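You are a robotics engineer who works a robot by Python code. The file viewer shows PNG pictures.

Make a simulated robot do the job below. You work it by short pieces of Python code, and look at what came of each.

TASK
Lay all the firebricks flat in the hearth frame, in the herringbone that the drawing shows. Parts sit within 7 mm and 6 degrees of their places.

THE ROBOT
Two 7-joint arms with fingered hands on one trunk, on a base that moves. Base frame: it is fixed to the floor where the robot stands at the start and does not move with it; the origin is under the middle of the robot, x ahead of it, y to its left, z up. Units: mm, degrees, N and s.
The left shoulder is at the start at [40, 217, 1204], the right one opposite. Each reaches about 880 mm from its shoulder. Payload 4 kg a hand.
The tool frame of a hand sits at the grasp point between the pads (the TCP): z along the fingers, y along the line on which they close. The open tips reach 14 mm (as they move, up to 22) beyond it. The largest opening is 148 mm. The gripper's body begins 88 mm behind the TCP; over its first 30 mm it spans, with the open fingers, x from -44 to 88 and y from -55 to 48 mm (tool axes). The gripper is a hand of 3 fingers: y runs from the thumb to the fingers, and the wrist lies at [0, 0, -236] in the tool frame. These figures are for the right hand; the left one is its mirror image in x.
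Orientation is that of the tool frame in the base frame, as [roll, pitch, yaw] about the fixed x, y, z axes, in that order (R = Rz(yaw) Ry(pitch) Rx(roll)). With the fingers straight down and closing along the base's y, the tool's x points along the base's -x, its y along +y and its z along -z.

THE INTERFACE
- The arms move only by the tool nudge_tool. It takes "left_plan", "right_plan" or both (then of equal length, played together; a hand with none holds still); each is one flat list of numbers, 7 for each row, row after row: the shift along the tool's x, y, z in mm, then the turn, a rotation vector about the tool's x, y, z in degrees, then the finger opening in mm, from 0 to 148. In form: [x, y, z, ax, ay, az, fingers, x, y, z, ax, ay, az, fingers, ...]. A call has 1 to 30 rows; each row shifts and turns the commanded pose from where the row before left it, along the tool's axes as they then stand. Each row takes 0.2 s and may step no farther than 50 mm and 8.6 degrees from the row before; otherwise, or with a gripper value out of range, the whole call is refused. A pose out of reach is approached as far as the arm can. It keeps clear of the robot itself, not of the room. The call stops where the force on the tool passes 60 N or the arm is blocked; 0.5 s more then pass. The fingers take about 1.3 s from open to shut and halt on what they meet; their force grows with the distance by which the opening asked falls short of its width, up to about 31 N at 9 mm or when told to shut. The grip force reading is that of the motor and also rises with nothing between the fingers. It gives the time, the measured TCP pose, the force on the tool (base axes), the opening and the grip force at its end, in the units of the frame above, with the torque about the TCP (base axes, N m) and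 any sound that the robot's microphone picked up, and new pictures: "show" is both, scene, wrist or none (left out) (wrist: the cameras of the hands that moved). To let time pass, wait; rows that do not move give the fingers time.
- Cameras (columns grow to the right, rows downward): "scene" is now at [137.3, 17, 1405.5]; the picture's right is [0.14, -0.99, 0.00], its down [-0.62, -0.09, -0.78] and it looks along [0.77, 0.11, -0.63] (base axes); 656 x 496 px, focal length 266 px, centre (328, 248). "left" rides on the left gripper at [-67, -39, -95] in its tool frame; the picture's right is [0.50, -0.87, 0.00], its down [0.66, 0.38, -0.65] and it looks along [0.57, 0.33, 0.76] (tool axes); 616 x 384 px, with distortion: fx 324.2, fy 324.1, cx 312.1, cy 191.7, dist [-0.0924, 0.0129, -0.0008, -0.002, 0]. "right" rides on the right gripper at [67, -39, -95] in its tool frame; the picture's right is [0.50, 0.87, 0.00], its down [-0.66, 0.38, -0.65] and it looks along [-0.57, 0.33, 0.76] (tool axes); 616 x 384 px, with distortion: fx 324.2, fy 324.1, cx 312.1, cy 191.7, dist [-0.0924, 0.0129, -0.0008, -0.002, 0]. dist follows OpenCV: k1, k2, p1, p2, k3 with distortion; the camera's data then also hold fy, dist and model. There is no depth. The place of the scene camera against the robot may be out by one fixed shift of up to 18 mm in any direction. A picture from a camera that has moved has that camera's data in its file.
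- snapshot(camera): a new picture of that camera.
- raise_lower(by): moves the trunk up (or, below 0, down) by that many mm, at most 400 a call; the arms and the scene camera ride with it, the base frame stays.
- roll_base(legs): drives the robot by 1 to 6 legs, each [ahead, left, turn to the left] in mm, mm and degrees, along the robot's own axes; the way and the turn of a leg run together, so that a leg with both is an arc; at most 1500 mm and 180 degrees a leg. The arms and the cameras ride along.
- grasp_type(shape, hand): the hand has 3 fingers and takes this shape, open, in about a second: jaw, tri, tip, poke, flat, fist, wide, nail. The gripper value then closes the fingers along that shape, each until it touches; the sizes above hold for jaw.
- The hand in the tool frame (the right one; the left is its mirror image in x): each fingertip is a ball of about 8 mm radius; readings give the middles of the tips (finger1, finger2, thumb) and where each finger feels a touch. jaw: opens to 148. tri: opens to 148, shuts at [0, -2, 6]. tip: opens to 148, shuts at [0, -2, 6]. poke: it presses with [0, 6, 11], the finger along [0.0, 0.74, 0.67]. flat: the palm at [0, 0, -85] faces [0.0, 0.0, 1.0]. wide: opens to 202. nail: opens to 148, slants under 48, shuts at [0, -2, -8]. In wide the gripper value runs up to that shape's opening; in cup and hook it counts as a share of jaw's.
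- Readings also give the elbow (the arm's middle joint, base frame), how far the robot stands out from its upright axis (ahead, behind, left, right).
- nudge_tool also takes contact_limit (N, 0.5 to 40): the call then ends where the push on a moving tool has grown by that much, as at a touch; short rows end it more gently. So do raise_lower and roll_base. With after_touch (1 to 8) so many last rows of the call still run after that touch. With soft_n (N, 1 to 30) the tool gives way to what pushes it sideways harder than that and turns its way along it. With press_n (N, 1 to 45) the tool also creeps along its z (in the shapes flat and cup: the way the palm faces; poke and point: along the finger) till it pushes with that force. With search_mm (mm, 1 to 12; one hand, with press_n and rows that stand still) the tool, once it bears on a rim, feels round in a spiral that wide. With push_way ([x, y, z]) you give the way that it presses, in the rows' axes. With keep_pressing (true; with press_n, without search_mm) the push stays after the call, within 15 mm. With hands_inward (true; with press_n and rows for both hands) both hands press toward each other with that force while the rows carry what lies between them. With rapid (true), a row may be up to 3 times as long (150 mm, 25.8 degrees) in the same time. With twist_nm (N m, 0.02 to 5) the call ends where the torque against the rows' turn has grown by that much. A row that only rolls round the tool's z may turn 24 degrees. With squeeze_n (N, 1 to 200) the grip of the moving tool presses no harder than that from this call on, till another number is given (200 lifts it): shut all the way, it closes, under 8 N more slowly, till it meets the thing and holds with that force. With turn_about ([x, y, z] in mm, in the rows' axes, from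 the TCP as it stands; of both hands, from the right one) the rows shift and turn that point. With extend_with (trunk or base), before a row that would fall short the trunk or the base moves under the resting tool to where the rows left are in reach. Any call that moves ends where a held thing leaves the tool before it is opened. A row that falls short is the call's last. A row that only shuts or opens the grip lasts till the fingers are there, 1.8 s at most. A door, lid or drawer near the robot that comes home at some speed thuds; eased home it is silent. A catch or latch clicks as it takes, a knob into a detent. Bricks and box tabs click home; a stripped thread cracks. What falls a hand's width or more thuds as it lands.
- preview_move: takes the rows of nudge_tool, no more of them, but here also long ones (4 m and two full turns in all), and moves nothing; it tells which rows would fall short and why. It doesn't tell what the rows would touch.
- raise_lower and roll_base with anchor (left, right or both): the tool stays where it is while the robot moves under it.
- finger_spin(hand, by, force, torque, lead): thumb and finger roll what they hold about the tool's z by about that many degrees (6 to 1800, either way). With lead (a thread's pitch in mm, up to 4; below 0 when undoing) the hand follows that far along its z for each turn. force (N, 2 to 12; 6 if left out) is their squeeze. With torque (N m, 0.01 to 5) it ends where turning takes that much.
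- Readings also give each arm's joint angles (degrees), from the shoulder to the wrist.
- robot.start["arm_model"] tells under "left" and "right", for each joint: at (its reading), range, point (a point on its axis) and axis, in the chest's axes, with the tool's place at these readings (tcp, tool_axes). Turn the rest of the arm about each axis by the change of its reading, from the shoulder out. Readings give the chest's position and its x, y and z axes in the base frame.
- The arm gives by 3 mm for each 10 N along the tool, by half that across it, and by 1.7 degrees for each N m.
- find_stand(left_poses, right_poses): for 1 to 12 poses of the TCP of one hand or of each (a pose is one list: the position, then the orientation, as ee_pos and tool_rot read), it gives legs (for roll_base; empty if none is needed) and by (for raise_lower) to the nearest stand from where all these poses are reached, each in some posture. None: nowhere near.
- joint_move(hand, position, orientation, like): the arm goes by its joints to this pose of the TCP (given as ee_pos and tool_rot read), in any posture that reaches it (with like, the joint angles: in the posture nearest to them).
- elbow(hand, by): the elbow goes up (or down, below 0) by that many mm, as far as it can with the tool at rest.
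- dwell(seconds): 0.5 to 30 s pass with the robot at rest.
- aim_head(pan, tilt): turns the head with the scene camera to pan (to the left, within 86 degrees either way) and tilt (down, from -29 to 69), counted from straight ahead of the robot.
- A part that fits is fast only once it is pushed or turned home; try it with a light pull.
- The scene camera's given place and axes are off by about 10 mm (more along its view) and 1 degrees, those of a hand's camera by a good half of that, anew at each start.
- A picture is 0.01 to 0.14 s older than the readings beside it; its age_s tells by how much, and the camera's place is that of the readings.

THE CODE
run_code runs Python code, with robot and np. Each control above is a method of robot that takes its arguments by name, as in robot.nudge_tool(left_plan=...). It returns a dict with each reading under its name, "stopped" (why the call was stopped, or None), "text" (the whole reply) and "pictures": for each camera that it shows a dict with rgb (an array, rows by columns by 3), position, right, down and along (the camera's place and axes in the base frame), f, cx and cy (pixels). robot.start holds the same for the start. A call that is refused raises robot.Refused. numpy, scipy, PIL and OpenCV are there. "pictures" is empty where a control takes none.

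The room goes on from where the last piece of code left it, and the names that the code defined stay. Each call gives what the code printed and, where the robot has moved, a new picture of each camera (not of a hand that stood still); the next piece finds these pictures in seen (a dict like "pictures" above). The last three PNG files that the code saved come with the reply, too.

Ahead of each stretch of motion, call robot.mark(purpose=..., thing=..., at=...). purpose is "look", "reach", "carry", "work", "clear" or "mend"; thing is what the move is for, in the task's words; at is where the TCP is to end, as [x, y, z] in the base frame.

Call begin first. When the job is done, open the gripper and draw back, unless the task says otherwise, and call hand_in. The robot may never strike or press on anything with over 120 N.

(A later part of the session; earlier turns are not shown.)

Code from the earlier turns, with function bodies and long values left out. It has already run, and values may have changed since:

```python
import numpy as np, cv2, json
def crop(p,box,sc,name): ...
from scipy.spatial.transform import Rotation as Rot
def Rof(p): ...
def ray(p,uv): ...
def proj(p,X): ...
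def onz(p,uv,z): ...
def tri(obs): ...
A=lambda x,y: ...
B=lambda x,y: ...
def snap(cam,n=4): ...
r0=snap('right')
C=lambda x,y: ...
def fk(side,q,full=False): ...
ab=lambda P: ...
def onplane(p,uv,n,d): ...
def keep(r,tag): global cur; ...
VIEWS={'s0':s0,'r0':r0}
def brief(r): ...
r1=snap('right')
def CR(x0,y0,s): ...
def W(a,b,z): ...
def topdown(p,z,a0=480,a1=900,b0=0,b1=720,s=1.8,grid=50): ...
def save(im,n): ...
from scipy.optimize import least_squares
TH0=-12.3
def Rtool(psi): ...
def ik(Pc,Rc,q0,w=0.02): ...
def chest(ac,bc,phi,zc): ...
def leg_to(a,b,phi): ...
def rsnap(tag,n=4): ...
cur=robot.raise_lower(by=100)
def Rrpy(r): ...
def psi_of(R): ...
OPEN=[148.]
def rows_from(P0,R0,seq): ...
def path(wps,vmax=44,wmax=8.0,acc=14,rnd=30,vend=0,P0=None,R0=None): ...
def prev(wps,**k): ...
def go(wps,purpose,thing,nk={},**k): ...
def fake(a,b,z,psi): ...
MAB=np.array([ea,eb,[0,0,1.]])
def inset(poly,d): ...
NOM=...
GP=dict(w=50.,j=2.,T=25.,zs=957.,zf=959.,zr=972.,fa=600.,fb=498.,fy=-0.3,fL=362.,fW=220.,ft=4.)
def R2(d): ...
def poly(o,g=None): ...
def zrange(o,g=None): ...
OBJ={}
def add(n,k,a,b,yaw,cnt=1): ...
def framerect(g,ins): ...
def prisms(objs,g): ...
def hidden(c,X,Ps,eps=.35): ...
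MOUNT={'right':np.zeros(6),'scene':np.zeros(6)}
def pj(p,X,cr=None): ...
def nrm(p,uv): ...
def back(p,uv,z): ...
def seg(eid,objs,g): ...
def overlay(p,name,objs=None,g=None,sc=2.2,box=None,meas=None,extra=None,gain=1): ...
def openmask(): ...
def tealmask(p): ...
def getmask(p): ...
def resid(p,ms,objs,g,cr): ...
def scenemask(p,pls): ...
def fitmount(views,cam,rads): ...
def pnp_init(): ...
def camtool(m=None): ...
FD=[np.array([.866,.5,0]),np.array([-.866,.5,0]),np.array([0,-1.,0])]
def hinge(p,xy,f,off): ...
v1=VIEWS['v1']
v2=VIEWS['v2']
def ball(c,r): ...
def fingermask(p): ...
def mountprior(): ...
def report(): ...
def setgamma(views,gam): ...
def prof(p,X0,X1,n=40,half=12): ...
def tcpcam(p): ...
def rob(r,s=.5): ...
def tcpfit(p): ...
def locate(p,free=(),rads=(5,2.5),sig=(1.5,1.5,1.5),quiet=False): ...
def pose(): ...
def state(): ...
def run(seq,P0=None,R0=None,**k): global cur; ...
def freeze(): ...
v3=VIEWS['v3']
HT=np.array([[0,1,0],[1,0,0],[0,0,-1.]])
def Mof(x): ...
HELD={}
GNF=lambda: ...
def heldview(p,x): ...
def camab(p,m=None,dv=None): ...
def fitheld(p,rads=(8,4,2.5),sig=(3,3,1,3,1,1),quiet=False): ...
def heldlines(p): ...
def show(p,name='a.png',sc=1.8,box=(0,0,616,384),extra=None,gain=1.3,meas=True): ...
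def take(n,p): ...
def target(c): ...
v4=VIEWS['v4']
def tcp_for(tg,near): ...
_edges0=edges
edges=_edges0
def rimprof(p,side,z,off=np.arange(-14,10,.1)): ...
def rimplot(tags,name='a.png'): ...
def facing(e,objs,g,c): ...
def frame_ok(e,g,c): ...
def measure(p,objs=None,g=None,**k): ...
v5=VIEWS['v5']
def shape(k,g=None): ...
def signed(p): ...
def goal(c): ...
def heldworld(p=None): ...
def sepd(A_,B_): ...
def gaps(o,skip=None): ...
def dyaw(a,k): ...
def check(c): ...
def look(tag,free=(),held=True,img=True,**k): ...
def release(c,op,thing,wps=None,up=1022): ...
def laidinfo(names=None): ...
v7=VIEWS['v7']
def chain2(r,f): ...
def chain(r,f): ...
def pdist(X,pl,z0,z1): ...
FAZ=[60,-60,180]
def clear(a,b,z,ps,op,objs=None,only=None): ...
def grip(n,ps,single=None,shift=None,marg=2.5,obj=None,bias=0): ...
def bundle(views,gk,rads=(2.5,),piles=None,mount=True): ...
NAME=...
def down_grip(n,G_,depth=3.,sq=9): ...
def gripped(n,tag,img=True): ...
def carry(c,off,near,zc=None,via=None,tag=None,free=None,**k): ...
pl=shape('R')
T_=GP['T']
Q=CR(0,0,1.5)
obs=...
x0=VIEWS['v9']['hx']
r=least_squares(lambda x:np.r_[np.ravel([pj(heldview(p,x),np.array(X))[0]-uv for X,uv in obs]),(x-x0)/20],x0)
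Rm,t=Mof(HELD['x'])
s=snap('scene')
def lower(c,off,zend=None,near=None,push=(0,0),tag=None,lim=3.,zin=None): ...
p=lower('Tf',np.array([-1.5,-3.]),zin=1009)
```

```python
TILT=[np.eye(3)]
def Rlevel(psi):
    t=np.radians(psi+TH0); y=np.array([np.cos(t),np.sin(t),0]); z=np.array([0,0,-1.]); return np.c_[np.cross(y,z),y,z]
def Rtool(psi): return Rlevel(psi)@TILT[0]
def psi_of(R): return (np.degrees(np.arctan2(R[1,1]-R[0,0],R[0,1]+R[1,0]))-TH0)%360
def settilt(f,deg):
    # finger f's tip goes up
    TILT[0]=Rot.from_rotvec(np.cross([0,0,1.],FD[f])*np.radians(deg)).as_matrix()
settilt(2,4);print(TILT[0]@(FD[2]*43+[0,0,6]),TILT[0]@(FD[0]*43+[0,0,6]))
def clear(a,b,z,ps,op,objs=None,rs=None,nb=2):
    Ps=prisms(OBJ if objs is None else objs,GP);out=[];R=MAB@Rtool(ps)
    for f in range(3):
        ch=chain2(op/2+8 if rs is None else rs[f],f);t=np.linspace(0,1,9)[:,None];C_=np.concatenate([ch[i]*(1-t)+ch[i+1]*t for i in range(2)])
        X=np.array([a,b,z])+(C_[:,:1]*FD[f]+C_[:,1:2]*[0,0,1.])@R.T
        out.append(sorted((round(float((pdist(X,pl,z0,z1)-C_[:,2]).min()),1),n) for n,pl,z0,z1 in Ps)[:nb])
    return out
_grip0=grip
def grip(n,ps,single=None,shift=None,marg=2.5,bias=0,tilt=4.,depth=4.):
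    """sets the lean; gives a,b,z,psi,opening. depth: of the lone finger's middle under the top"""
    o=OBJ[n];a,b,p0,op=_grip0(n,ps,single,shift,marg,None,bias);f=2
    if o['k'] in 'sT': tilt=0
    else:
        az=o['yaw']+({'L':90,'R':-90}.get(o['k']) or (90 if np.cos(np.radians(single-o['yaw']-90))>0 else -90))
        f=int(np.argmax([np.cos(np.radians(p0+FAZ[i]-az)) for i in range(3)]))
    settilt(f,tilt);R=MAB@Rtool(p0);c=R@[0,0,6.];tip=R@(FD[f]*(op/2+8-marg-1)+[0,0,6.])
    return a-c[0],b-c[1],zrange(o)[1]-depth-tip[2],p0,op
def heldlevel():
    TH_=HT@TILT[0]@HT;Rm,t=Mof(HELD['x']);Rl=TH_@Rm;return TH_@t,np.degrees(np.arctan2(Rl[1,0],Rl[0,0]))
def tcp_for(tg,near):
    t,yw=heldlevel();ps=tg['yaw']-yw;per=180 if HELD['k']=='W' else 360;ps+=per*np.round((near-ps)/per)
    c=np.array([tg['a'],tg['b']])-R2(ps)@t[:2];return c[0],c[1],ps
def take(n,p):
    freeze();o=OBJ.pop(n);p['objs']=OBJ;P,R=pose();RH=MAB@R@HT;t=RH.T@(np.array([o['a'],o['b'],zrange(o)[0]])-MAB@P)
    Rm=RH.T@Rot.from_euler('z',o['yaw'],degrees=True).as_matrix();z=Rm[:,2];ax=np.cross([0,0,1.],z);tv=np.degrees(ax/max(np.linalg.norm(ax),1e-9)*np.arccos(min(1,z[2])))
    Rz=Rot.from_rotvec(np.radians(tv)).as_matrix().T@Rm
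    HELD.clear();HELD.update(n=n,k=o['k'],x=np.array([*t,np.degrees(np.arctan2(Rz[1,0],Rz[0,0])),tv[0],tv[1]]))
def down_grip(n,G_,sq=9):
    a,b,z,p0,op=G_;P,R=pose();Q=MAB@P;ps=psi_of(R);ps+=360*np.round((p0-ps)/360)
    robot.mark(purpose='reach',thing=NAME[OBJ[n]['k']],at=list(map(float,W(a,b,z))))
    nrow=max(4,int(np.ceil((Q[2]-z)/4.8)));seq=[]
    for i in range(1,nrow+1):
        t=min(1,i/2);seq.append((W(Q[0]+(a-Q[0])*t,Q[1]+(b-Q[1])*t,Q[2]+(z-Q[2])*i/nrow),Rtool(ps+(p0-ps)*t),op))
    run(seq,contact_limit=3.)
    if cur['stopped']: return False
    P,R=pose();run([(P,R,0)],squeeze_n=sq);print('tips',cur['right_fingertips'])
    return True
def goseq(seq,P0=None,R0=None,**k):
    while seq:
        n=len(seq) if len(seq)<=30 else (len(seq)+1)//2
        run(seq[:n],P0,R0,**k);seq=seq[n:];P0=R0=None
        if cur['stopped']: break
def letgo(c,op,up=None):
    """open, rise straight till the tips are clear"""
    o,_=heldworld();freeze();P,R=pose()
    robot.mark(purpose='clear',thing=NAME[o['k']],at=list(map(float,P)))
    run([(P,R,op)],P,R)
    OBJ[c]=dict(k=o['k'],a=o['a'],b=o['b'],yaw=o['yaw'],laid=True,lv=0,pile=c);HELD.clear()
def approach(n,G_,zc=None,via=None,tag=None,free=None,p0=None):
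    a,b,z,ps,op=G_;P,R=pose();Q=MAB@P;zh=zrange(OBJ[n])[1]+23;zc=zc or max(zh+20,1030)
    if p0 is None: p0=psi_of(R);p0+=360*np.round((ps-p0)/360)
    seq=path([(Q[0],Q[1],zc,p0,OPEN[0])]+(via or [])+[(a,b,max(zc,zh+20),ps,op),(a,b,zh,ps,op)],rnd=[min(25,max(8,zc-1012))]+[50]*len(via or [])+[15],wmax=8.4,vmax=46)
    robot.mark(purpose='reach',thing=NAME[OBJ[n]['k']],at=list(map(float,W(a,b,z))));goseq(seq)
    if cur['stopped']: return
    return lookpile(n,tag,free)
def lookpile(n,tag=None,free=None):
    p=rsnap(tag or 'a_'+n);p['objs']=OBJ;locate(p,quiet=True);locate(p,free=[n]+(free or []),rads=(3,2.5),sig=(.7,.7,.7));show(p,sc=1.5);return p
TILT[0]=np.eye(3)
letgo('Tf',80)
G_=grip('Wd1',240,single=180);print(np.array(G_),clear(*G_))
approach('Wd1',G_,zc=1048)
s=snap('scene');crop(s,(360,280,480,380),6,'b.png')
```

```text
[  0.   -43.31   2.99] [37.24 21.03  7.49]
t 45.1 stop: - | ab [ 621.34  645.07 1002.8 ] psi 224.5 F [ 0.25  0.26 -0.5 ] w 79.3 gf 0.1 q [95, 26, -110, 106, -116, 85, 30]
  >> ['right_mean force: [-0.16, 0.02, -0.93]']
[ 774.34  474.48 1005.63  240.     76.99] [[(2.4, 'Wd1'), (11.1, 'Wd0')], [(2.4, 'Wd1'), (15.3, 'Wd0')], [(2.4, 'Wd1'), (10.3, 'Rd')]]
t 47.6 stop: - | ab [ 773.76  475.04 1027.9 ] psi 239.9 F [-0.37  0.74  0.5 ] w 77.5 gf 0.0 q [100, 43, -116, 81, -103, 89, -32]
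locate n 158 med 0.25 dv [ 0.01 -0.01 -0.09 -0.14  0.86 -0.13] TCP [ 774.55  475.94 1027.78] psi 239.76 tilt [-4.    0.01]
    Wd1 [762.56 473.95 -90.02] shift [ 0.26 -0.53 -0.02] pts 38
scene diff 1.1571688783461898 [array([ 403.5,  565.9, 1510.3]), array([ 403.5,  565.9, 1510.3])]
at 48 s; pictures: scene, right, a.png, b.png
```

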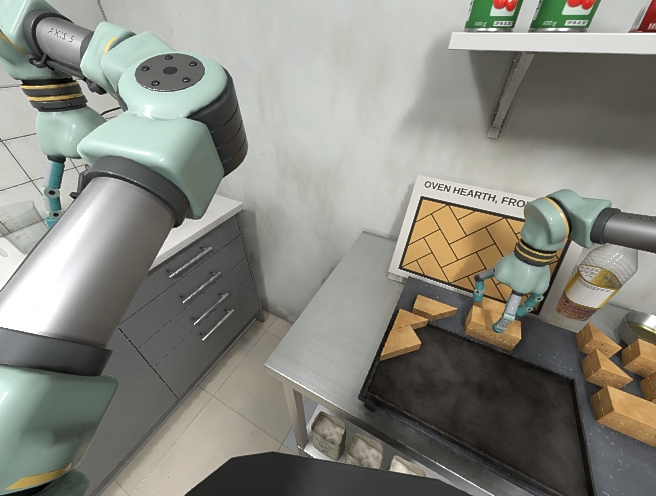

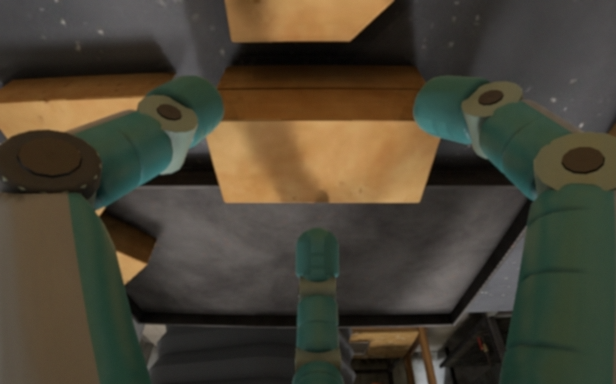

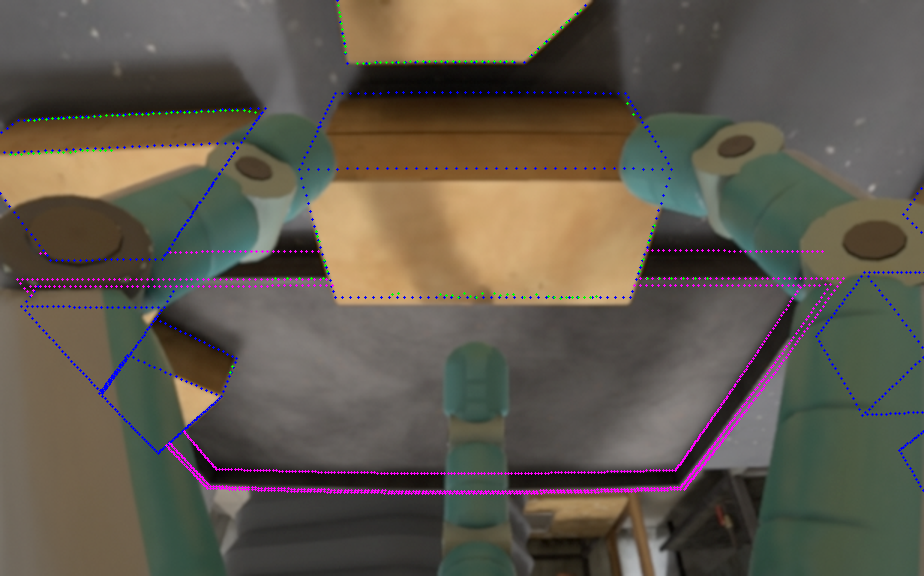

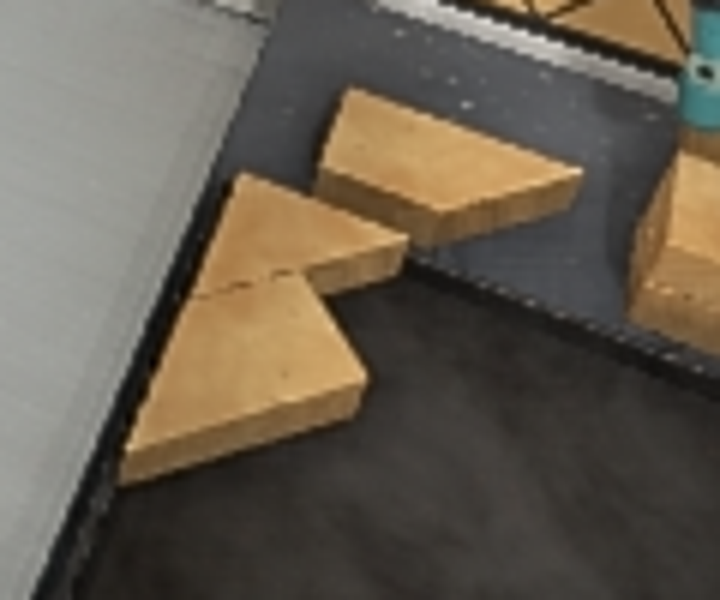

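```python
def refit(p,n,rads=(10,6,3,2.5),quiet=False):
    """fit one piece (and what lies under it) with the view fixed"""
    objs=p['objs'];grp=[m for m,o in objs.items() if o.get('pile')==objs[n]['pile']];x0=np.array([objs[n][k] for k in ('a','b','yaw')]);x=x0.copy();cr=camab(p)
    for rad in rads:
        ms=measure(p,rad=rad,names=grp,frame=False,thr=1.5 if rad>5 else .8)
        def f(x):
            for m in grp: objs[m]['a'],objs[m]['b'],objs[m]['yaw']=x
            return np.r_[rob(resid(p,ms,objs,GP,cr),max(.5,rad/3)),(x-x0)/4]
        x=least_squares(f,x).x;f(x)
    rs=resid(p,ms,objs,GP,cr)
    if not quiet: print('refit',n,x,'shift',x-x0,'n',len(rs),'med',np.median(abs(rs)).round(2) if len(rs) else None,[(m['e'][1]+str(m['e'][2]),len(m['w'])) for m in ms])
def lookpile(n,tag=None,free=None,p=None):
    p=p or rsnap(tag or 'a_'+n);p['objs']=OBJ;locate(p,quiet=True);refit(p,n)
    for m in free or []: refit(p,m)
    locate(p,rads=(2.5,));refit(p,n,rads=(2.5,),quiet=True);p['ms']=measure(p,rad=2.5);show(p,sc=1.5);return p
p=lookpile('Wd1',p=VIEWS['a_Wd1']);print(signed(p))
```

```text
refit Wd1 [758.59 473.92 -89.82] shift [-3.97 -0.03  0.2 ] n 110 med 0.41 [('v3', 2), ('t0', 47), ('t1', 10), ('t2', 44), ('t3', 7)]
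locate n 229 med 0.31 dv [ 0.    0.02 -0.08  0.09  0.82  0.04] TCP [ 774.72  475.9  1028.  ] psi 239.76 tilt [-4.04  0.  ]
['Wd1.t0 -0.45', 'Wd1.t1 +0.13', 'Wd1.t2 -0.13', 'Wd1.t3 +0.14', 'Rb.t2 -0.81', 'Rb.b2 -0.26', 'Rd.t0 -0.25', 'Rd.t1 -0.03', 'Rd.t3 -0.08']
at 48 s; pictures: a.png
```

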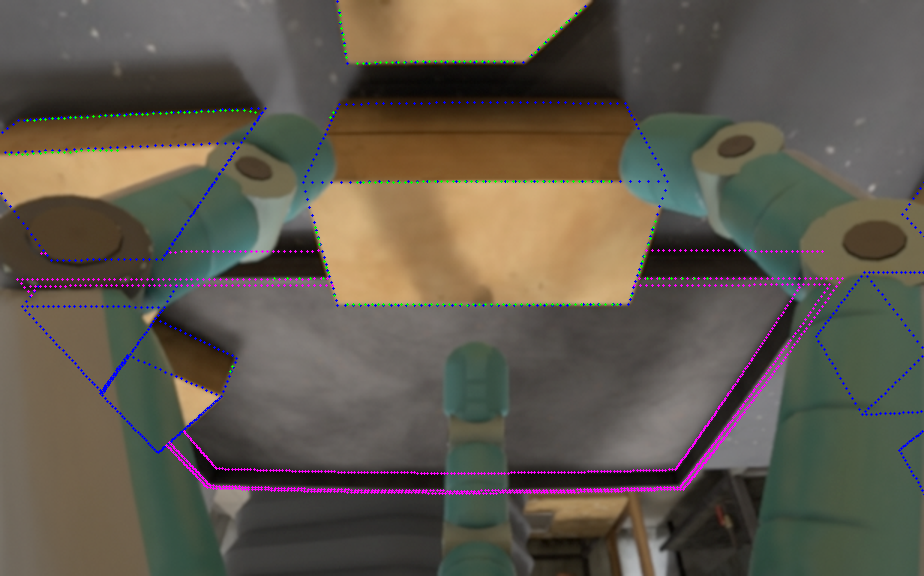

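```python
GP['cb']=0.;GP['ztip']=14.3
_seg0=seg
def seg(eid,objs,g):
    a,b=_seg0(eid,objs,g)
    if eid[1]=='b': a[2]+=g['cb'];b[2]+=g['cb']
    return a,b
for n in ('Wd0','Wd1'): OBJ[n]['a']=760.
GP['T']=25.;GP['zs']=958.
import types
bsrc=None
_tcpfit=tcpfit
def bundle2(views,gk,**k):
    global tcpfit
    # the touch only ties the tip length now
    tcpfit=lambda p:(np.array([0,0,GP['zs']+14.3+(_tcpfit(p)[0][2]-GP['zs']-13.8)*.4]),None)
    try: return bundle(views,gk,**k)
    finally: tcpfit=_tcpfit
VS=[r0,r1,v1,v2,v3,v4,v5,VIEWS['v6'],v7,VIEWS['v8'],VIEWS['v9'],VIEWS['a_Wd1']]
bundle2(VS,['jW','jL','jR','js','jT','T','zs','zr','cb','fa','fb','fy','fL','fW','ft'],rads=(4,3,2.5));report();print();print(np.array([(p['dv']-p['d0']) for p in VS]),camtool()[0],tcpfit(v3)[0],tcpfit(VIEWS['v6'])[0])
for t in ('v1','v8','a_Wd1'): print(signed(VIEWS[t]))
show(VIEWS['a_Wd1'],sc=1.5)
```

```text
[(None, 306, 0.17), (None, 148, 0.23), ('v1', 301, 0.18), ('v2', 282, 0.1), ('v3', 253, 0.12), ('v4', 66, 0.11), ('v5', 126, 0.14), ('v6', 124, 0.19), ('v7', 141, 0.23), ('v8', 330, 0.18), ('v9', 145, 0.18), ('a_Wd1', 222, 0.09)]
[(None, 310, 0.17), (None, 152, 0.21), ('v1', 298, 0.18), ('v2', 284, 0.1), ('v3', 248, 0.12), ('v4', 70, 0.1), ('v5', 129, 0.15), ('v6', 127, 0.18), ('v7', 131, 0.19), ('v8', 334, 0.18), ('v9', 143, 0.18), ('a_Wd1', 225, 0.09)]
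[(None, 306, 0.18), (None, 148, 0.21), ('v1', 297, 0.18), ('v2', 282, 0.11), ('v3', 247, 0.11), ('v4', 70, 0.09), ('v5', 129, 0.15), ('v6', 127, 0.19), ('v7', 130, 0.19), ('v8', 336, 0.17), ('v9', 142, 0.18), ('a_Wd1', 226, 0.09)]
{'w': 50.0, 'j': 1.96, 'T': 25.48, 'zs': 958.01, 'zf': 961.3, 'zr': 976.58, 'fa': 605.89, 'fb': 497.88, 'fy': 0.05, 'fL': 361.76, 'fW': 221.7, 'ft': 3.9, 'jW': 2.31, 'jL': 1.72, 'jR': 2.03, 'js': 1.7, 'jT': 1.91, 'cb': 1.45, 'ztip': 14.3} {'right': array([ 0.14,  0.17,  0.12, -2.51,  4.06,  1.76]), 'scene': array([ 0.28, -0.49, -0.32, -1.05,  3.96, -6.06])}
L0 [530.47  82.37 -90.03]; Ra [599.43  82.45 -90.01]; Wa0 [655.95 116.32 -84.6 ]; Wb0 [677.5  238.37 -90.04]; ta0 [750.12  85.22 -90.26]; tb0 [750.36 180.72 -90.09]; tc0 [750.32 275.27 -89.04]; td0 [823.18 274.68 -91.99]; Wc0 [822.29 161.38 -99.93]; Wd0 [760.01 473.16 -89.75]; Rb [758.02 596.98 -89.91]; Rd [829.92 462.07 -89.94]; T [690.87 653.47 -44.87]; Tf [625.6  658.13 134.77]; 
[[-0.02  0.05  0.01  0.09  0.12 -0.06]
 [-0.   -0.05 -0.01  0.03 -0.07  0.28]
 [-0.02 -0.02 -0.01  0.03 -0.47  0.2 ]
 [ 0.01  0.02  0.01 -0.2   0.39  0.18]
 [ 0.01 -0.02  0.02 -0.02  0.01  0.05]
 [ 0.02  0.02  0.01 -0.09  0.31  0.11]
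 [-0.02 -0.04 -0.    0.31 -0.6   0.19]
 [ 0.   -0.02  0.   -0.1  -0.08 -0.18]
 [ 0.03  0.01 -0.01 -0.45  0.32  0.38]
 [-0.03 -0.03  0.06 -0.06 -0.17 -0.54]
 [ 0.07 -0.01  0.02  0.48  0.15 -0.52]
 [ 0.    0.02 -0.03  0.    0.1  -0.07]] [ 62.19 -38.76 -96.63] [534.25 238.15 971.9 ] [691.92 654.84 988.43]
['Wb0.b0 -0.03', 'Wb1.t0 +0.14', 'Wb1.t2 +0.64', 'Wb1.t3 +0.18', 'tb0.b0 -0.23', 'Wd0.b0 -0.16', 'Wd1.t0 +0.04', 'Wd1.t1 -0.28', 'Wd1.t2 +0.30', 'Rc.t1 +0.18', 'Rc.t2 -1.53', 'Rd.t1 +0.67', 'Rd.b1 -0.29', 'Rd.t2 -1.70']
['td0.b2 -0.43', 'Rb.t0 -0.27', 'Rb.t1 +0.04', 'Rb.t2 -0.41', 'Rb.b2 +0.42', 'Rc.t0 -0.04', 'Rc.b0 -0.31', 'Rc.t1 -0.07', 'Rc.t2 +0.02', 'Rc.t3 -0.05', 'Rc.b3 +0.02', 'Rd.t1 +0.06', 'Rd.t2 -0.07', 'Rd.t3 +1.06', 'Rd.b3 -0.00']
['Wd1.t0 -0.05', 'Wd1.t1 +0.03', 'Wd1.t2 -0.04', 'Wd1.t3 +0.04', 'Rb.t2 -0.75', 'Rb.b2 +0.01', 'Rd.t0 -0.09', 'Rd.t1 -0.01', 'Rd.t3 -0.03']
at 48 s; pictures: a.png
```

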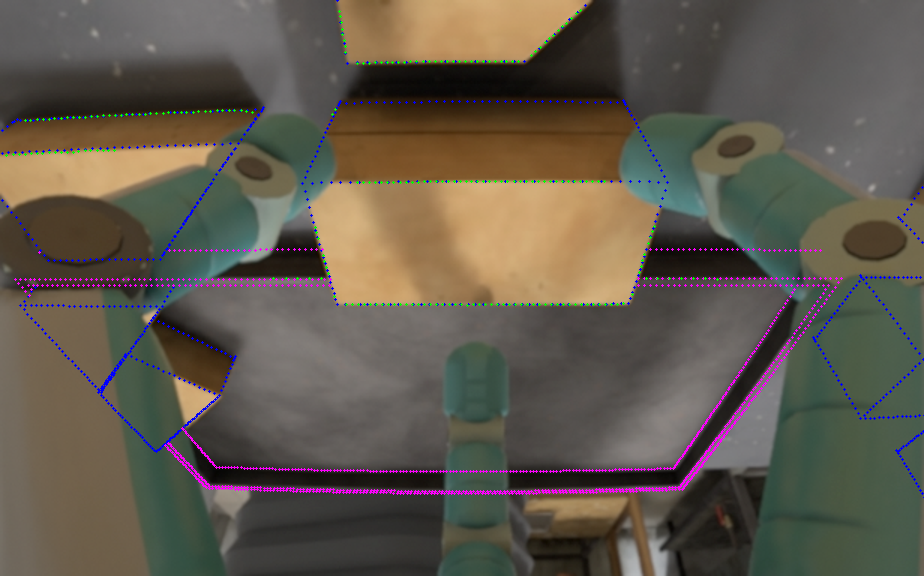

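```python
def bundle3(views,gk,**k):
    allo=[(n,o) for p in views for n,o in p['objs'].items()]+list(OBJ.items())
    for n,o in allo: o.setdefault('stack',o['pile'])
    global edges,_edges0
    def ed(objs,names=None,frame=True):
        E_=[]
        for n,o in objs.items():
            st=o.get('stack',o.get('pile'));top=st is None or not any(q.get('stack',q.get('pile'))==st and q.get('lv',0)>o.get('lv',0) for q in objs.values())
            for i in range(len(NOM[o['k']])):
                if top: E_.append((n,'t',i))
                if o.get('lv',0)==0: E_.append((n,'b',i))
                E_.append((n,'v',i))
        if frame: E_+=[('frame',k,i) for k in ('ot','ob','it','ib') for i in range(4)]
        return E_
    edges=_edges0=ed
    for n,o in allo: o['pile']=n
    return bundle2(views,gk,**k)
GP.update(T=25.,cb=.6,zr=975.3)
bundle3(VS,['jW','jL','jR','js','jT','zs','fa','fb','fy','fL','fW'],rads=(4,2.5))
print({k:round(float(v),2) for k,v in GP.items()},MOUNT['right'],camtool()[0],tcpfit(v3)[0],tcpfit(VIEWS['v6'])[0])
for n,o in OBJ.items(): print(n,np.array([o['a'],o['b'],o['yaw']]),end='; ')
print();print(np.array([(p['dv']-p['d0']) for p in VS])[:,3:].T)
for t in ('v1','v8','a_Wd1'): print(signed(VIEWS[t]))
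```

```text
[(None, 303, 0.14), (None, 151, 0.25), ('v1', 293, 0.19), ('v2', 285, 0.12), ('v3', 250, 0.11), ('v4', 67, 0.1), ('v5', 127, 0.12), ('v6', 126, 0.14), ('v7', 138, 0.19), ('v8', 334, 0.15), ('v9', 142, 0.26), ('a_Wd1', 220, 0.1)]
[(None, 304, 0.14), (None, 145, 0.23), ('v1', 295, 0.18), ('v2', 282, 0.12), ('v3', 248, 0.1), ('v4', 69, 0.1), ('v5', 130, 0.13), ('v6', 127, 0.16), ('v7', 130, 0.16), ('v8', 335, 0.14), ('v9', 144, 0.2), ('a_Wd1', 225, 0.11)]
{'w': 50.0, 'j': 1.96, 'T': 25.0, 'zs': 957.49, 'zf': 961.3, 'zr': 975.3, 'fa': 605.87, 'fb': 497.86, 'fy': 0.06, 'fL': 361.82, 'fW': 221.68, 'ft': 3.9, 'jW': 2.29, 'jL': 1.51, 'jR': 2.2, 'js': 1.54, 'jT': 2.05, 'cb': 0.6, 'ztip': 14.3} [ 0.17  0.16  0.13 -2.53  3.13  2.71] [ 62.25 -38.82 -95.29] [534.27 238.19 971.87] [691.95 654.9  988.45]
L0 [530.98  82.37 -90.16]; L1 [530.43  82.36 -90.05]; Ra [599.37  82.63 -89.69]; Wa0 [655.56 115.98 -85.22]; Wa1 [656.41 116.3  -84.44]; Wb0 [677.64 238.36 -89.99]; Wb1 [677.55 238.36 -90.07]; ta0 [751.22  85.23 -89.58]; ta1 [750.15  85.16 -90.33]; tb0 [750.58 180.72 -89.51]; tb1 [750.42 180.7  -89.95]; tc0 [750.32 275.27 -89.04]; tc1 [750.6  275.29 -88.76]; td0 [824.14 271.71 -88.19]; td1 [822.61 275.13 -89.26]; Wc0 [ 822.54  161.33 -100.11]; Wc1 [ 822.35  161.59 -101.77]; Wd0 [760.43 473.34 -89.74]; Wd1 [759.9  473.12 -89.75]; Rb [757.95 596.94 -89.89]; Rd [829.94 462.01 -89.9 ]; T [690.87 653.47 -44.87]; Tf [625.6  658.13 134.77]; 
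[[ 0.1  -0.02  0.01 -0.2   0.01 -0.07  0.37 -0.06 -0.42 -0.03  0.33  0.  ]
 [ 0.12 -0.11 -0.52  0.35  0.05  0.31 -0.52 -0.03  0.36 -0.23  0.19  0.05]
 [-0.18  0.25  0.07  0.13  0.04  0.07  0.13 -0.17  0.34 -0.44 -0.34 -0.21]]
['Wb0.b0 +0.05', 'Wb1.t0 +0.09', 'Wb1.t2 +0.70', 'Wb1.t3 +0.20', 'tb0.b0 -0.02', 'Wd0.b0 +0.05', 'Wd1.t0 -0.27', 'Wd1.t1 -0.52', 'Wd1.t2 +0.45', 'Rc.t1 +0.64', 'Rc.t2 -1.63', 'Rd.t1 +1.10', 'Rd.b1 -0.45', 'Rd.t2 -1.94']
['td0.b2 +0.36', 'Rb.t0 -0.32', 'Rb.t1 -0.02', 'Rb.t2 -0.26', 'Rb.b2 +0.50', 'Rc.t0 +0.05', 'Rc.b0 -0.23', 'Rc.t1 -0.03', 'Rc.t2 +0.05', 'Rc.t3 -0.04', 'Rc.b3 -0.04', 'Rd.t1 -0.02', 'Rd.t2 -0.05', 'Rd.t3 +1.38', 'Rd.b3 -0.16']
['Wd1.t0 -0.03', 'Wd1.t1 +0.05', 'Wd1.t2 -0.03', 'Wd1.t3 +0.05', 'Rb.t2 -0.45', 'Rb.b2 +0.08', 'Rd.t0 -0.07', 'Rd.t1 -0.03', 'Rd.t3 -0.03']
at 48 s; pictures: none, as the robot has not moved
```

```python
for k in 'WLRsT': GP['j'+k]=2.
GP.update(zr=974.4,zf=960.8)
bundle3(VS,['zs','fa','fb','fy','fL','fW'],rads=(2.5,))
print({k:round(float(v),2) for k,v in GP.items() if k[0] in 'fz'},MOUNT['right'],camtool()[0])
for n in list(OBJ):
    if n.endswith('0') and n[:-1]+'1' in OBJ: OBJ[n].update({k:OBJ[n[:-1]+'1'][k] for k in ('a','b','yaw')})
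def refit(p,n,rads=(10,6,3,2.5),quiet=False):
    objs=p['objs'];x0=np.array([objs[n][k] for k in ('a','b','yaw')]);x=x0.copy();cr=camab(p)
    for rad in rads:
        ms=measure(p,rad=rad,names=[n],frame=False,thr=1.5 if rad>5 else .8)
        def f(x):
            objs[n]['a'],objs[n]['b'],objs[n]['yaw']=x
            return np.r_[rob(resid(p,ms,objs,GP,cr),max(.5,rad/3)),(x-x0)/4]
        x=least_squares(f,x).x;f(x)
    rs=resid(p,ms,objs,GP,cr)
    if objs[n].get('lv',0)==1: objs[n[:-1]+'0'].update(a=x[0],b=x[1],yaw=x[2])
    if not quiet: print('refit',n,x,'shift',x-x0,'n',len(rs),'med',np.median(abs(rs)).round(2) if len(rs) else None,[(m['e'][1]+str(m['e'][2]),len(m['w'])) for m in ms])
locate(VIEWS['a_Wd1']);refit(VIEWS['a_Wd1'],'Wd1',rads=(3,))
G_=grip('Wd1',240,single=180);print(np.array(G_))
if down_grip('Wd1',G_): gripped('Wd1','g_Wd1')
```

```text
[(None, 305, 0.17), (None, 143, 0.25), ('v1', 302, 0.18), ('v2', 284, 0.12), ('v3', 250, 0.1), ('v4', 71, 0.09), ('v5', 130, 0.13), ('v6', 129, 0.15), ('v7', 130, 0.21), ('v8', 336, 0.15), ('v9', 143, 0.22), ('a_Wd1', 225, 0.15)]
{'zs': 956.69, 'zf': 960.8, 'zr': 974.4, 'fa': 605.77, 'fb': 498.1, 'fy': 0.01, 'fL': 362.14, 'fW': 221.48, 'ft': 3.9, 'ztip': 14.3} [ 0.14  0.16  0.1  -2.47  2.83  3.  ] [ 62.31 -38.79 -94.88]
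locate n 226 med 0.15 dv [-0.01  0.02 -0.04  0.14  0.   -0.13] TCP [ 774.78  474.99 1027.83] psi 239.81 tilt [-4.04 -0.01]
refit Wd1 [759.72 472.97 -89.84] shift [-0.01 -0.01 -0.13] n 105 med 0.17 [('t0', 47), ('t1', 8), ('t2', 42), ('t3', 8)]
[ 771.64  473.01 1005.71  240.16   76.  ]
t 50.0 stop: - | ab [ 769.69  473.54 1007.7 ] psi 240.3 F [1.19 0.16 0.  ] w 76.8 gf 0.0 q [97, 43, -115, 82, -103, 87, -30]
t 51.1 stop: - | ab [ 769.85  473.27 1008.  ] psi 240.3 F [ 0.52 -0.5   0.7 ] w 66.5 gf 0.5 q [97, 43, -115, 82, -103, 87, -30]
  >> ['right_mean force: [0.39, -0.64, 0.21]', 'right_touch: [[27.8, 22.1, 6.9], [-30.5, 18.4, 6.3], -]']
tips [[34.4, 19.0, 6.6], [-37.1, 21.3, 6.3], [-0.6, -43.0, 6.4]]
held [  5.32  -8.72 -25.48  30.14   4.18   2.19] change [ 0.22  0.13 -0.69  0.14  0.72  0.19] sd [0.19 0.22 0.22 0.41 0.28 0.36] n 199 med 0.16 [('t0', 52), ('t1', 22), ('t2', 59), ('b2', 49), ('t3', 17)]
locate n 111 med 0.13 dv [-0.01 -0.01  0.01 -0.12 -0.26 -0.29] TCP [ 770.9   473.53 1007.14] psi 240.33 tilt [-4.03 -0.04]
at 51 s; pictures: scene, right, a.png
```

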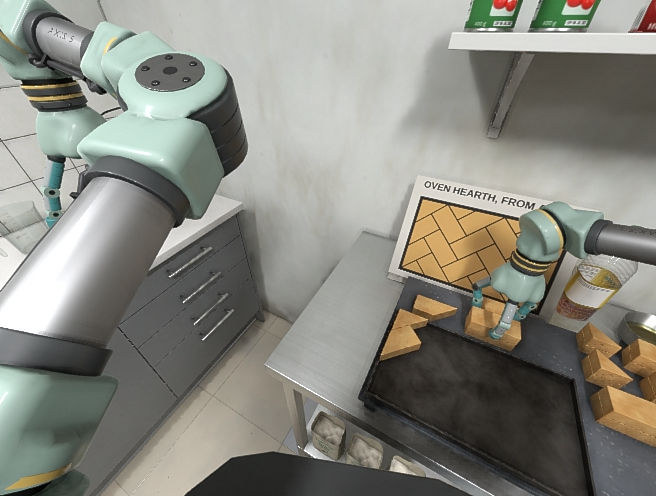

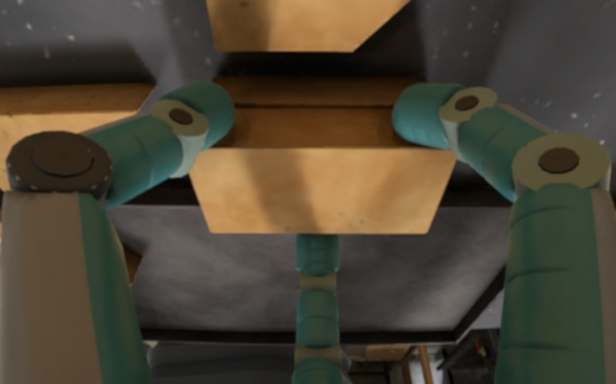

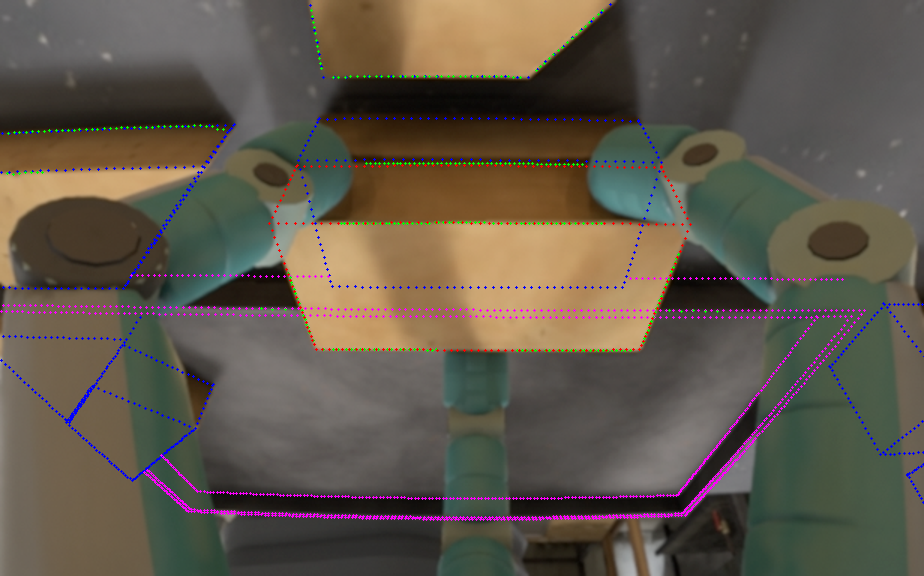

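```python
def hold(n=2,op=0,**k):
    P,R=pose();return run([(P,R,op)]*n,**k)
hold(2);print(cur['right_fingertips'])
p=rsnap('g2_Wd1');p['objs']=OBJ;fitheld(p,rads=(5,2.5));print(heldlevel())
```

```text
t 51.8 stop: - | ab [ 769.67  473.63 1007.7 ] psi 240.3 F [ 1.13 -0.47  0.1 ] w 60.2 gf 8.9 q [97, 43, -115, 82, -103, 87, -30]
  >> ['right_mean force: [0.52, -0.3, 0.28]', 'right_touch: [[24.6, 17.3, 4.6], [-31.5, 18.4, 5.8], [-4.7, -34.1, 5.6]]']
[[29.3, 13.6, 5.4], [-36.1, 21.1, 6.0], [-0.2, -38.0, 4.9]]
held [  5.82  -9.46 -25.2   30.35   4.27   2.23] change [ 0.5  -0.74  0.28  0.22  0.09  0.04] sd [0.21 0.26 0.25 0.58 0.33 0.46] n 166 med 0.12 [('t0', 52), ('t1', 16), ('t2', 45), ('b2', 38), ('t3', 15)]
(array([  6.69, -10.96, -24.37]), np.float64(30.360408391980716))
at 52 s; pictures: scene, right
```

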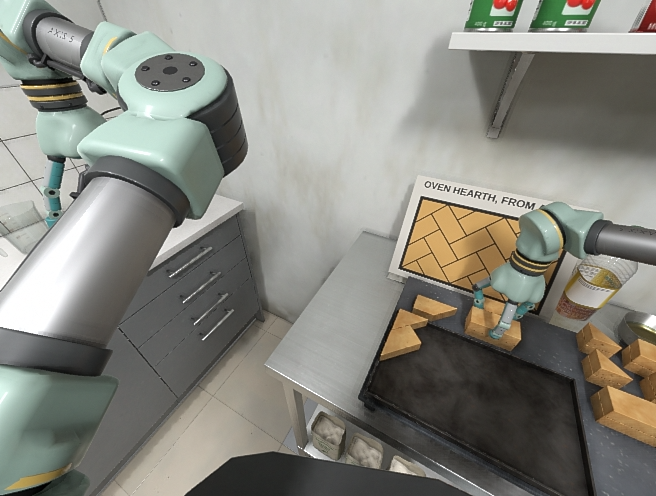

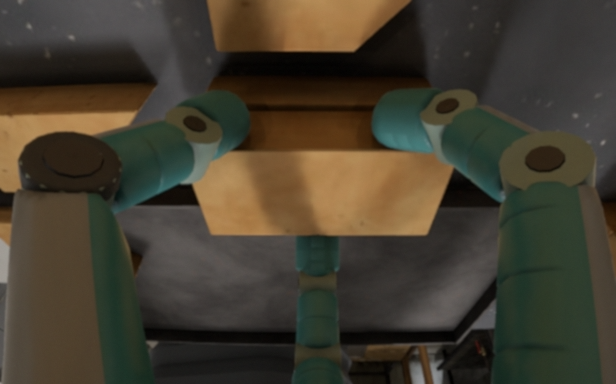

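```python
def down_grip(n,G_,sq=9):
    a,b,z,p0,op=G_;P,R=pose();Q=MAB@P;ps=psi_of(R);ps+=360*np.round((p0-ps)/360);z-=.7
    robot.mark(purpose='reach',thing=NAME[OBJ[n]['k']],at=list(map(float,W(a,b,z))))
    nrow=max(4,int(np.ceil((Q[2]-z)/4.8)));seq=[]
    for i in range(1,nrow+1):
        t=min(1,i/2);seq.append((W(Q[0]+(a-Q[0])*t,Q[1]+(b-Q[1])*t,Q[2]+(z-Q[2])*i/nrow),Rtool(ps+(p0-ps)*t),op))
    run(seq,contact_limit=3.)
    if cur['stopped']: return False
    return shut(sq)
def shut(sq=9):
    hold(2,squeeze_n=sq)
    for i in range(3):
        if cur['right_gripper_force']<.8*sq: hold(2)
    print('tips',cur['right_fingertips']);return cur['right_gripper_force']>=.8*sq
def neigh(c,d=6): return [n for n,o in OBJ.items() if o.get('laid') and sepd(poly(o),poly(goal(c)))<d]
def carry(c,off,near,zc=None,via=None,tag=None,p0=None):
    a,b,ps=tcp_for(goal(c),near);P,R=pose();Q=MAB@P
    if p0 is None: p0=psi_of(R);p0+=360*np.round((ps-p0)/360)
    zh=GP['zf']+GP['T']+5.5-heldlevel()[0][2];zc=max(zc or zh+18,Q[2]+18)
    w=[(Q[0],Q[1],zc,p0,0)]+(via or [])+[(a+off[0],b+off[1],zh+20,ps,0),(a+off[0],b+off[1],zh,ps,0)]
    seq=path(w,rnd=[14]+[50]*len(via or [])+[14],wmax=8.4,vmax=46,acc=11)
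    robot.mark(purpose='carry',thing=NAME[HELD['k']],at=list(map(float,seq[-1][0])));goseq(seq)
    if cur['stopped']: return
    return lookplace(c,tag or 'h_'+c)
def lookplace(c,tag,p=None,inserted=False):
    p=p or rsnap(tag);p['objs']=OBJ;HELD['toponly']=inserted
    fitheld(p,rads=(4,2.5) if inserted else (8,4,2.5),sig=(1,1,.4,1,.4,.4) if inserted else (3,3,1,3,1,1));HELD['toponly']=False
    fr=neigh(c);locate(p,free=fr,sig=(1,1,.7));show(p,sc=1.5);check(c);laidinfo(fr);print('tips',cur['right_fingertips']);return p
_measure2=measure
def measure(p,objs=None,g=None,**k):
    ms=_measure2(p,objs,g,**k)
    return [m for m in ms if not(m['e'][0]=='h' and HELD.get('toponly') and m['e'][1]!='t')]
p=carry('W1',(-1,-5),195)
```

```text
t 54.5 stop: - | ab [ 667.6   573.28 1014.9 ] psi 194.9 F [-0.25 -0.26 -3.1 ] w 59.5 gf 8.8 q [95, 40, -108, 104, -112, 85, 44]
  >> ['right_touch: [[23.4, 15.1, 5.5], [-32.1, 17.7, 5.5], [-5.1, -32.9, 6.1]]']
held [  4.94  -9.32 -24.89  30.59   4.75   2.12] change [-0.88  0.14  0.32  0.23  0.48 -0.12] sd [0.32 0.26 0.31 0.68 0.39 0.51] n 154 med 0.2 [('t0', 52), ('t1', 14), ('t2', 40), ('b2', 36), ('t3', 12)]
locate n 86 med 0.12 dv [ 0.03 -0.02 -0.    0.09  0.27  0.52] TCP [ 668.01  573.23 1016.07] psi 194.78 tilt [-2.72  3.19]
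    T [690.87 653.72 -44.9 ] shift [-0.    0.25 -0.04] pts 6
    Tf [625.6  658.22 134.83] shift [0.   0.09 0.06] pts 14
piece-goal da -0.1 db -5.1 dyaw 0.36 | bottom 31.2 over floor | tilt [-0.54  0.86] gaps {'T': 3.8, 'Tf': 4.4, 'far': 1.4}
T vs nominal -0.2 -0.5 0.09 vs goal -0.9 -1.0 {'Tf': -0.8, 'far': 1.9, 'left': 1.8}
Tf vs nominal 2.2 1.0 -0.18 vs goal 0.8 0.5 {'T': -0.8, 'left': 0.2}
tips [[27.7, 12.1, 4.5], [-37.4, 20.8, 5.5], [-0.2, -35.8, 4.7]]
at 55 s; pictures: scene, right, a.png
```

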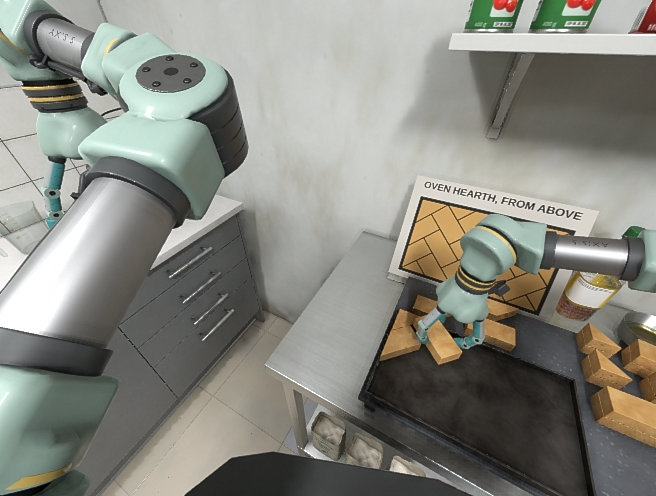

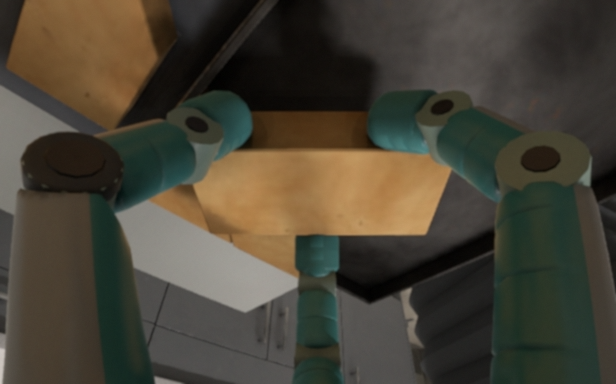

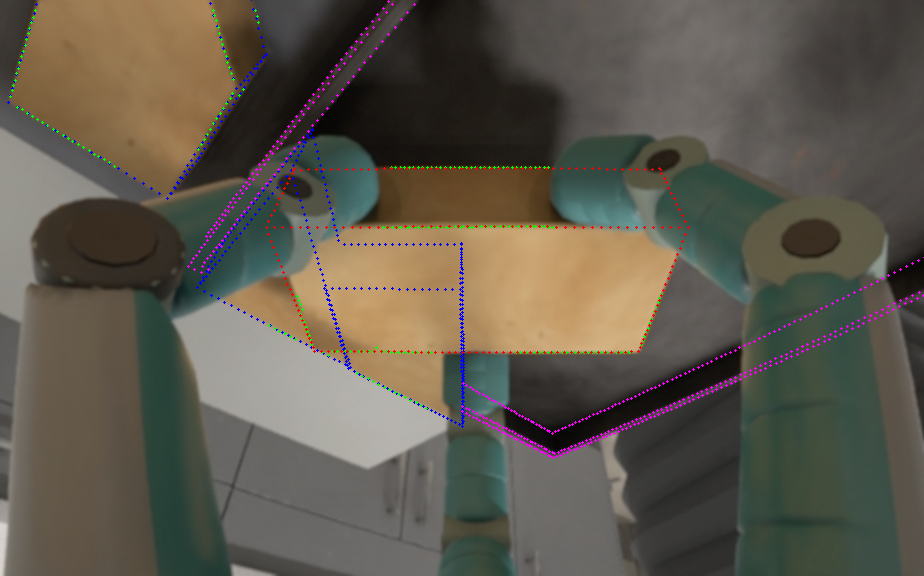

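```python
def zfloor(a,b,ps,c=.8):
    tips=np.array(cur['right_fingertips']);R=MAB@Rtool(ps);Ps=prisms(OBJ,GP);zb=GP['zf']-heldlevel()[0][2]
    for z in np.arange(1015,zb,-.2):
        X=np.array([a,b,z])+tips@R.T;d=min(pdist(X,pl,z0,z1).min() for n,pl,z0,z1 in Ps)-8.3
        if d<c: return z+.2
    return zb
def lower(c,off,zend=None,push=(0,0),tag=None,lim=3.,zin=None,dyw=0,slide=None):
    P,R=pose();Q=MAB@P;ps0=psi_of(R);t=goal(c);a,b,ps=tcp_for(dict(t,yaw=t['yaw']+dyw),ps0);dps=ps-ps0
    E_=np.array([a,b])+push;ztop=GP['zf']+GP['T'];zend=zend or zfloor(*E_,ps)-.5;zin=zin or ztop-2.5-heldlevel()[0][2];zin=max(zin,zend+3)
    S_=E_+off;seq=[];print('end',E_,zend,'in',zin,'drop %.1f'%(zend+heldlevel()[0][2]-GP['zf']))
    n1=max(2,int(np.ceil((Q[2]-zin)/4.5)))
    for i in range(1,n1+1):
        f=min(1,i/max(1,n1-1));seq.append((W(*(Q[:2]+(S_-Q[:2])*f),Q[2]+(zin-Q[2])*i/n1),Rtool(ps0+dps*f),0))
    n2=max(3,int(np.ceil((zin-zend)/3.)))
    for i in range(1,n2+1):
        f=min(1,i/(slide or min(n2-1,3)));seq.append((W(*(S_+(E_-S_)*f),zin+(zend-zin)*i/n2),Rtool(ps),0))
    robot.mark(purpose='carry',thing=NAME[HELD['k']],at=list(map(float,seq[-1][0])))
    run(seq,contact_limit=lim)
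    return lookplace(c,tag or 'l_'+c,inserted=True)
p=lower('W1',np.array([-1,-3.5]))
```

```text
end [668.13 578.42] 996.899999999996 in 1007.3914642063141 drop 12.0
t 56.2 stop: - | ab [667.84 577.32 998.  ] psi 194.3 F [ 0.47 -1.23  0.1 ] w 59.1 gf 9.2 q [93, 38, -108, 103, -113, 84, 46]
  >> ['right_touch: [[23.1, 15.4, 5.0], [-33.1, 18.0, 7.4], [-4.4, -33.3, 6.0]]']
held [  5.15  -9.42 -25.1   30.73   4.56   2.  ] change [ 0.2  -0.1  -0.21  0.14 -0.19 -0.11] sd [0.32 0.25 0.31 0.43 0.27 0.31] n 116 med 0.13 [('t0', 50), ('t1', 14), ('t2', 40), ('t3', 12)]
locate n 88 med 0.25 dv [ 0.03 -0.01  0.02 -0.33  0.32  0.36] TCP [667.86 578.02 998.58] psi 194.27 tilt [-2.54  2.85]
    T [690.87 653.78 -44.98] shift [-0.    0.06 -0.08] pts 18
    Tf [625.6  658.34 134.81] shift [ 0.    0.12 -0.02] pts 13
piece-goal da -0.4 db -0.3 dyaw 0.00 | bottom 13.5 over floor | tilt [-0.53  1.08] gaps {'T': 0.7, 'Tf': 1.2, 'far': 1.5}
T vs nominal -0.2 -0.4 0.00 vs goal -0.9 -0.9 {'Tf': -0.8, 'far': 2.0, 'left': 1.8}
Tf vs nominal 2.2 1.1 -0.20 vs goal 0.8 0.6 {'T': -0.8, 'left': 0.1}
tips [[27.7, 12.1, 4.5], [-37.4, 20.8, 5.5], [-0.2, -35.8, 4.7]]
at 56 s; pictures: scene, right, a.png
```

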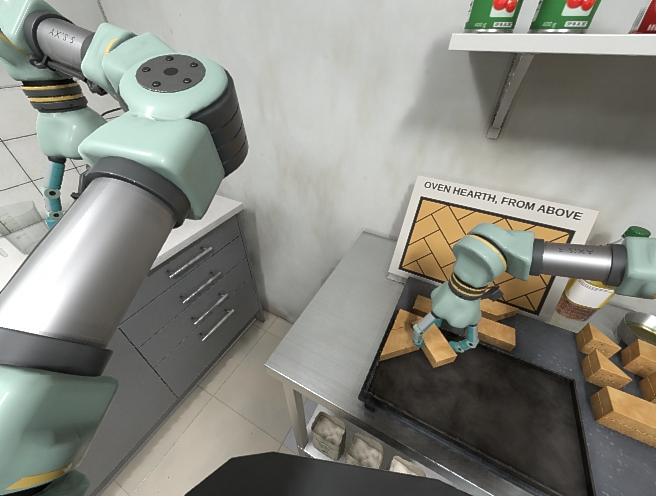

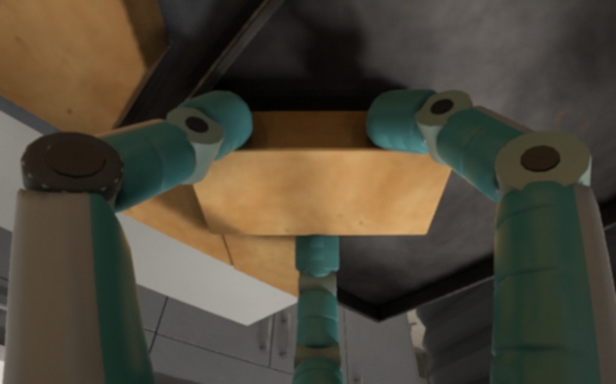

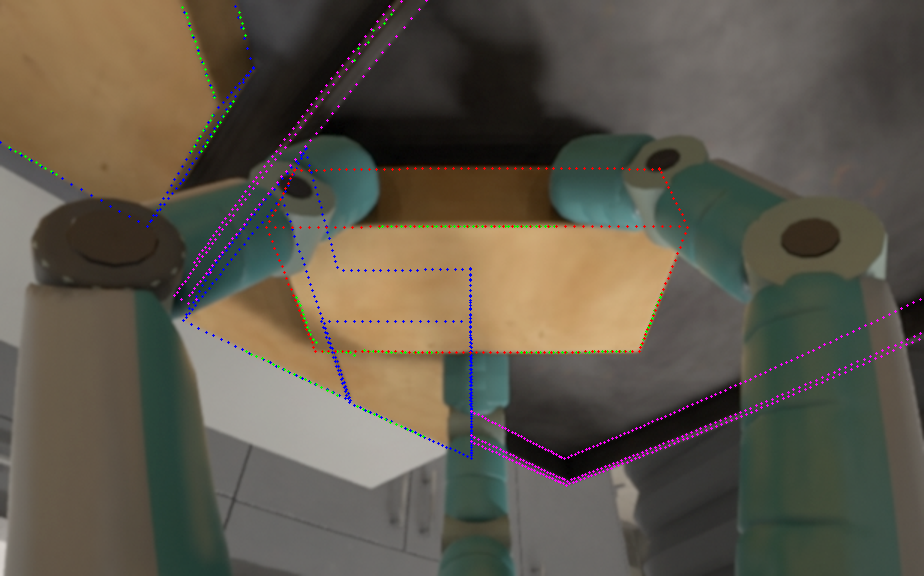

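```python
def release(c,op,up=1028,free=None):
    o,_=heldworld();freeze();P,R=pose();Q=MAB@P;ps=psi_of(R)
    robot.mark(purpose='clear',thing=NAME[o['k']],at=list(map(float,W(Q[0],Q[1],up))))
    run([(P,R,op)],P,R)
    OBJ[c]=dict(k=o['k'],a=o['a'],b=o['b'],yaw=o['yaw'],laid=True,lv=0,pile=c);HELD.clear()
    run(path([(Q[0],Q[1],up,ps,op)],acc=9))
    return looklaid(c,free=free)
def looklaid(c,tag=None,free=None,p=None):
    p=p or rsnap(tag or 'r_'+c);p['objs']=OBJ;fr=free or neigh(c)
    if c not in fr: fr=fr+[c]
    locate(p,free=fr,rads=(5,3,2.5),sig=(1.5,1.5,1));show(p,sc=1.5);laidinfo(fr);return p
p=release('W1',82);print(signed(p))
```

```text
t 58.3 stop: - | ab [665.97 578.86 997.5 ] psi 194.3 F [0.33 0.38 1.6 ] w 82.7 gf 0.2 q [93, 38, -108, 103, -113, 84, 46]
  >> ['right_mean force: [0.24, -0.36, 0.97]', 'right_touch: [-, [-48.3, 24.3, 14.6], -]']
t 59.6 stop: - | ab [ 667.87  578.15 1025.  ] psi 194.3 F [-0.34 -0.79  0.2 ] w 81.4 gf 0.1 q [96, 38, -108, 103, -111, 87, 44]
locate n 196 med 0.13 dv [ 0.02  0.04  0.02 -0.86  0.38  0.35] TCP [ 667.66  578.96 1025.53] psi 194.26 tilt [-3.08  2.62]
    T [690.87 654.86 -45.17] shift [ 0.    1.08 -0.18] pts 19
    Tf [624.56 658.52 134.69] shift [-1.04  0.19 -0.11] pts 25
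    W1 [ 659.62  588.54 -134.5 ] shift [0.16 1.43 0.49] pts 79
T vs nominal -0.2 0.7 -0.18 vs goal -0.9 0.1 {'Tf': 0.7, 'W1': -0.0, 'far': 1.9, 'left': 0.6}
Tf vs nominal 1.1 1.3 -0.32 vs goal -0.2 0.8 {'T': 0.7, 'W1': 0.7, 'left': -0.2}
W1 vs nominal 0.8 2.0 0.49 vs goal -0.2 1.1 {'T': -0.0, 'Tf': 0.7, 'far': 1.5}
['Rb.t0 -0.11', 'Rb.b0 +0.13', 'Rb.t1 +0.20', 'Rb.t2 +0.01', 'Rb.t3 -0.01', 'T.t2 +0.03', 'Tf.t1 +0.05', 'Tf.t2 +0.04', 'W1.t0 -0.14', 'W1.t1 -0.05', 'W1.t2 -0.04']
at 60 s; pictures: scene, right, a.png
```

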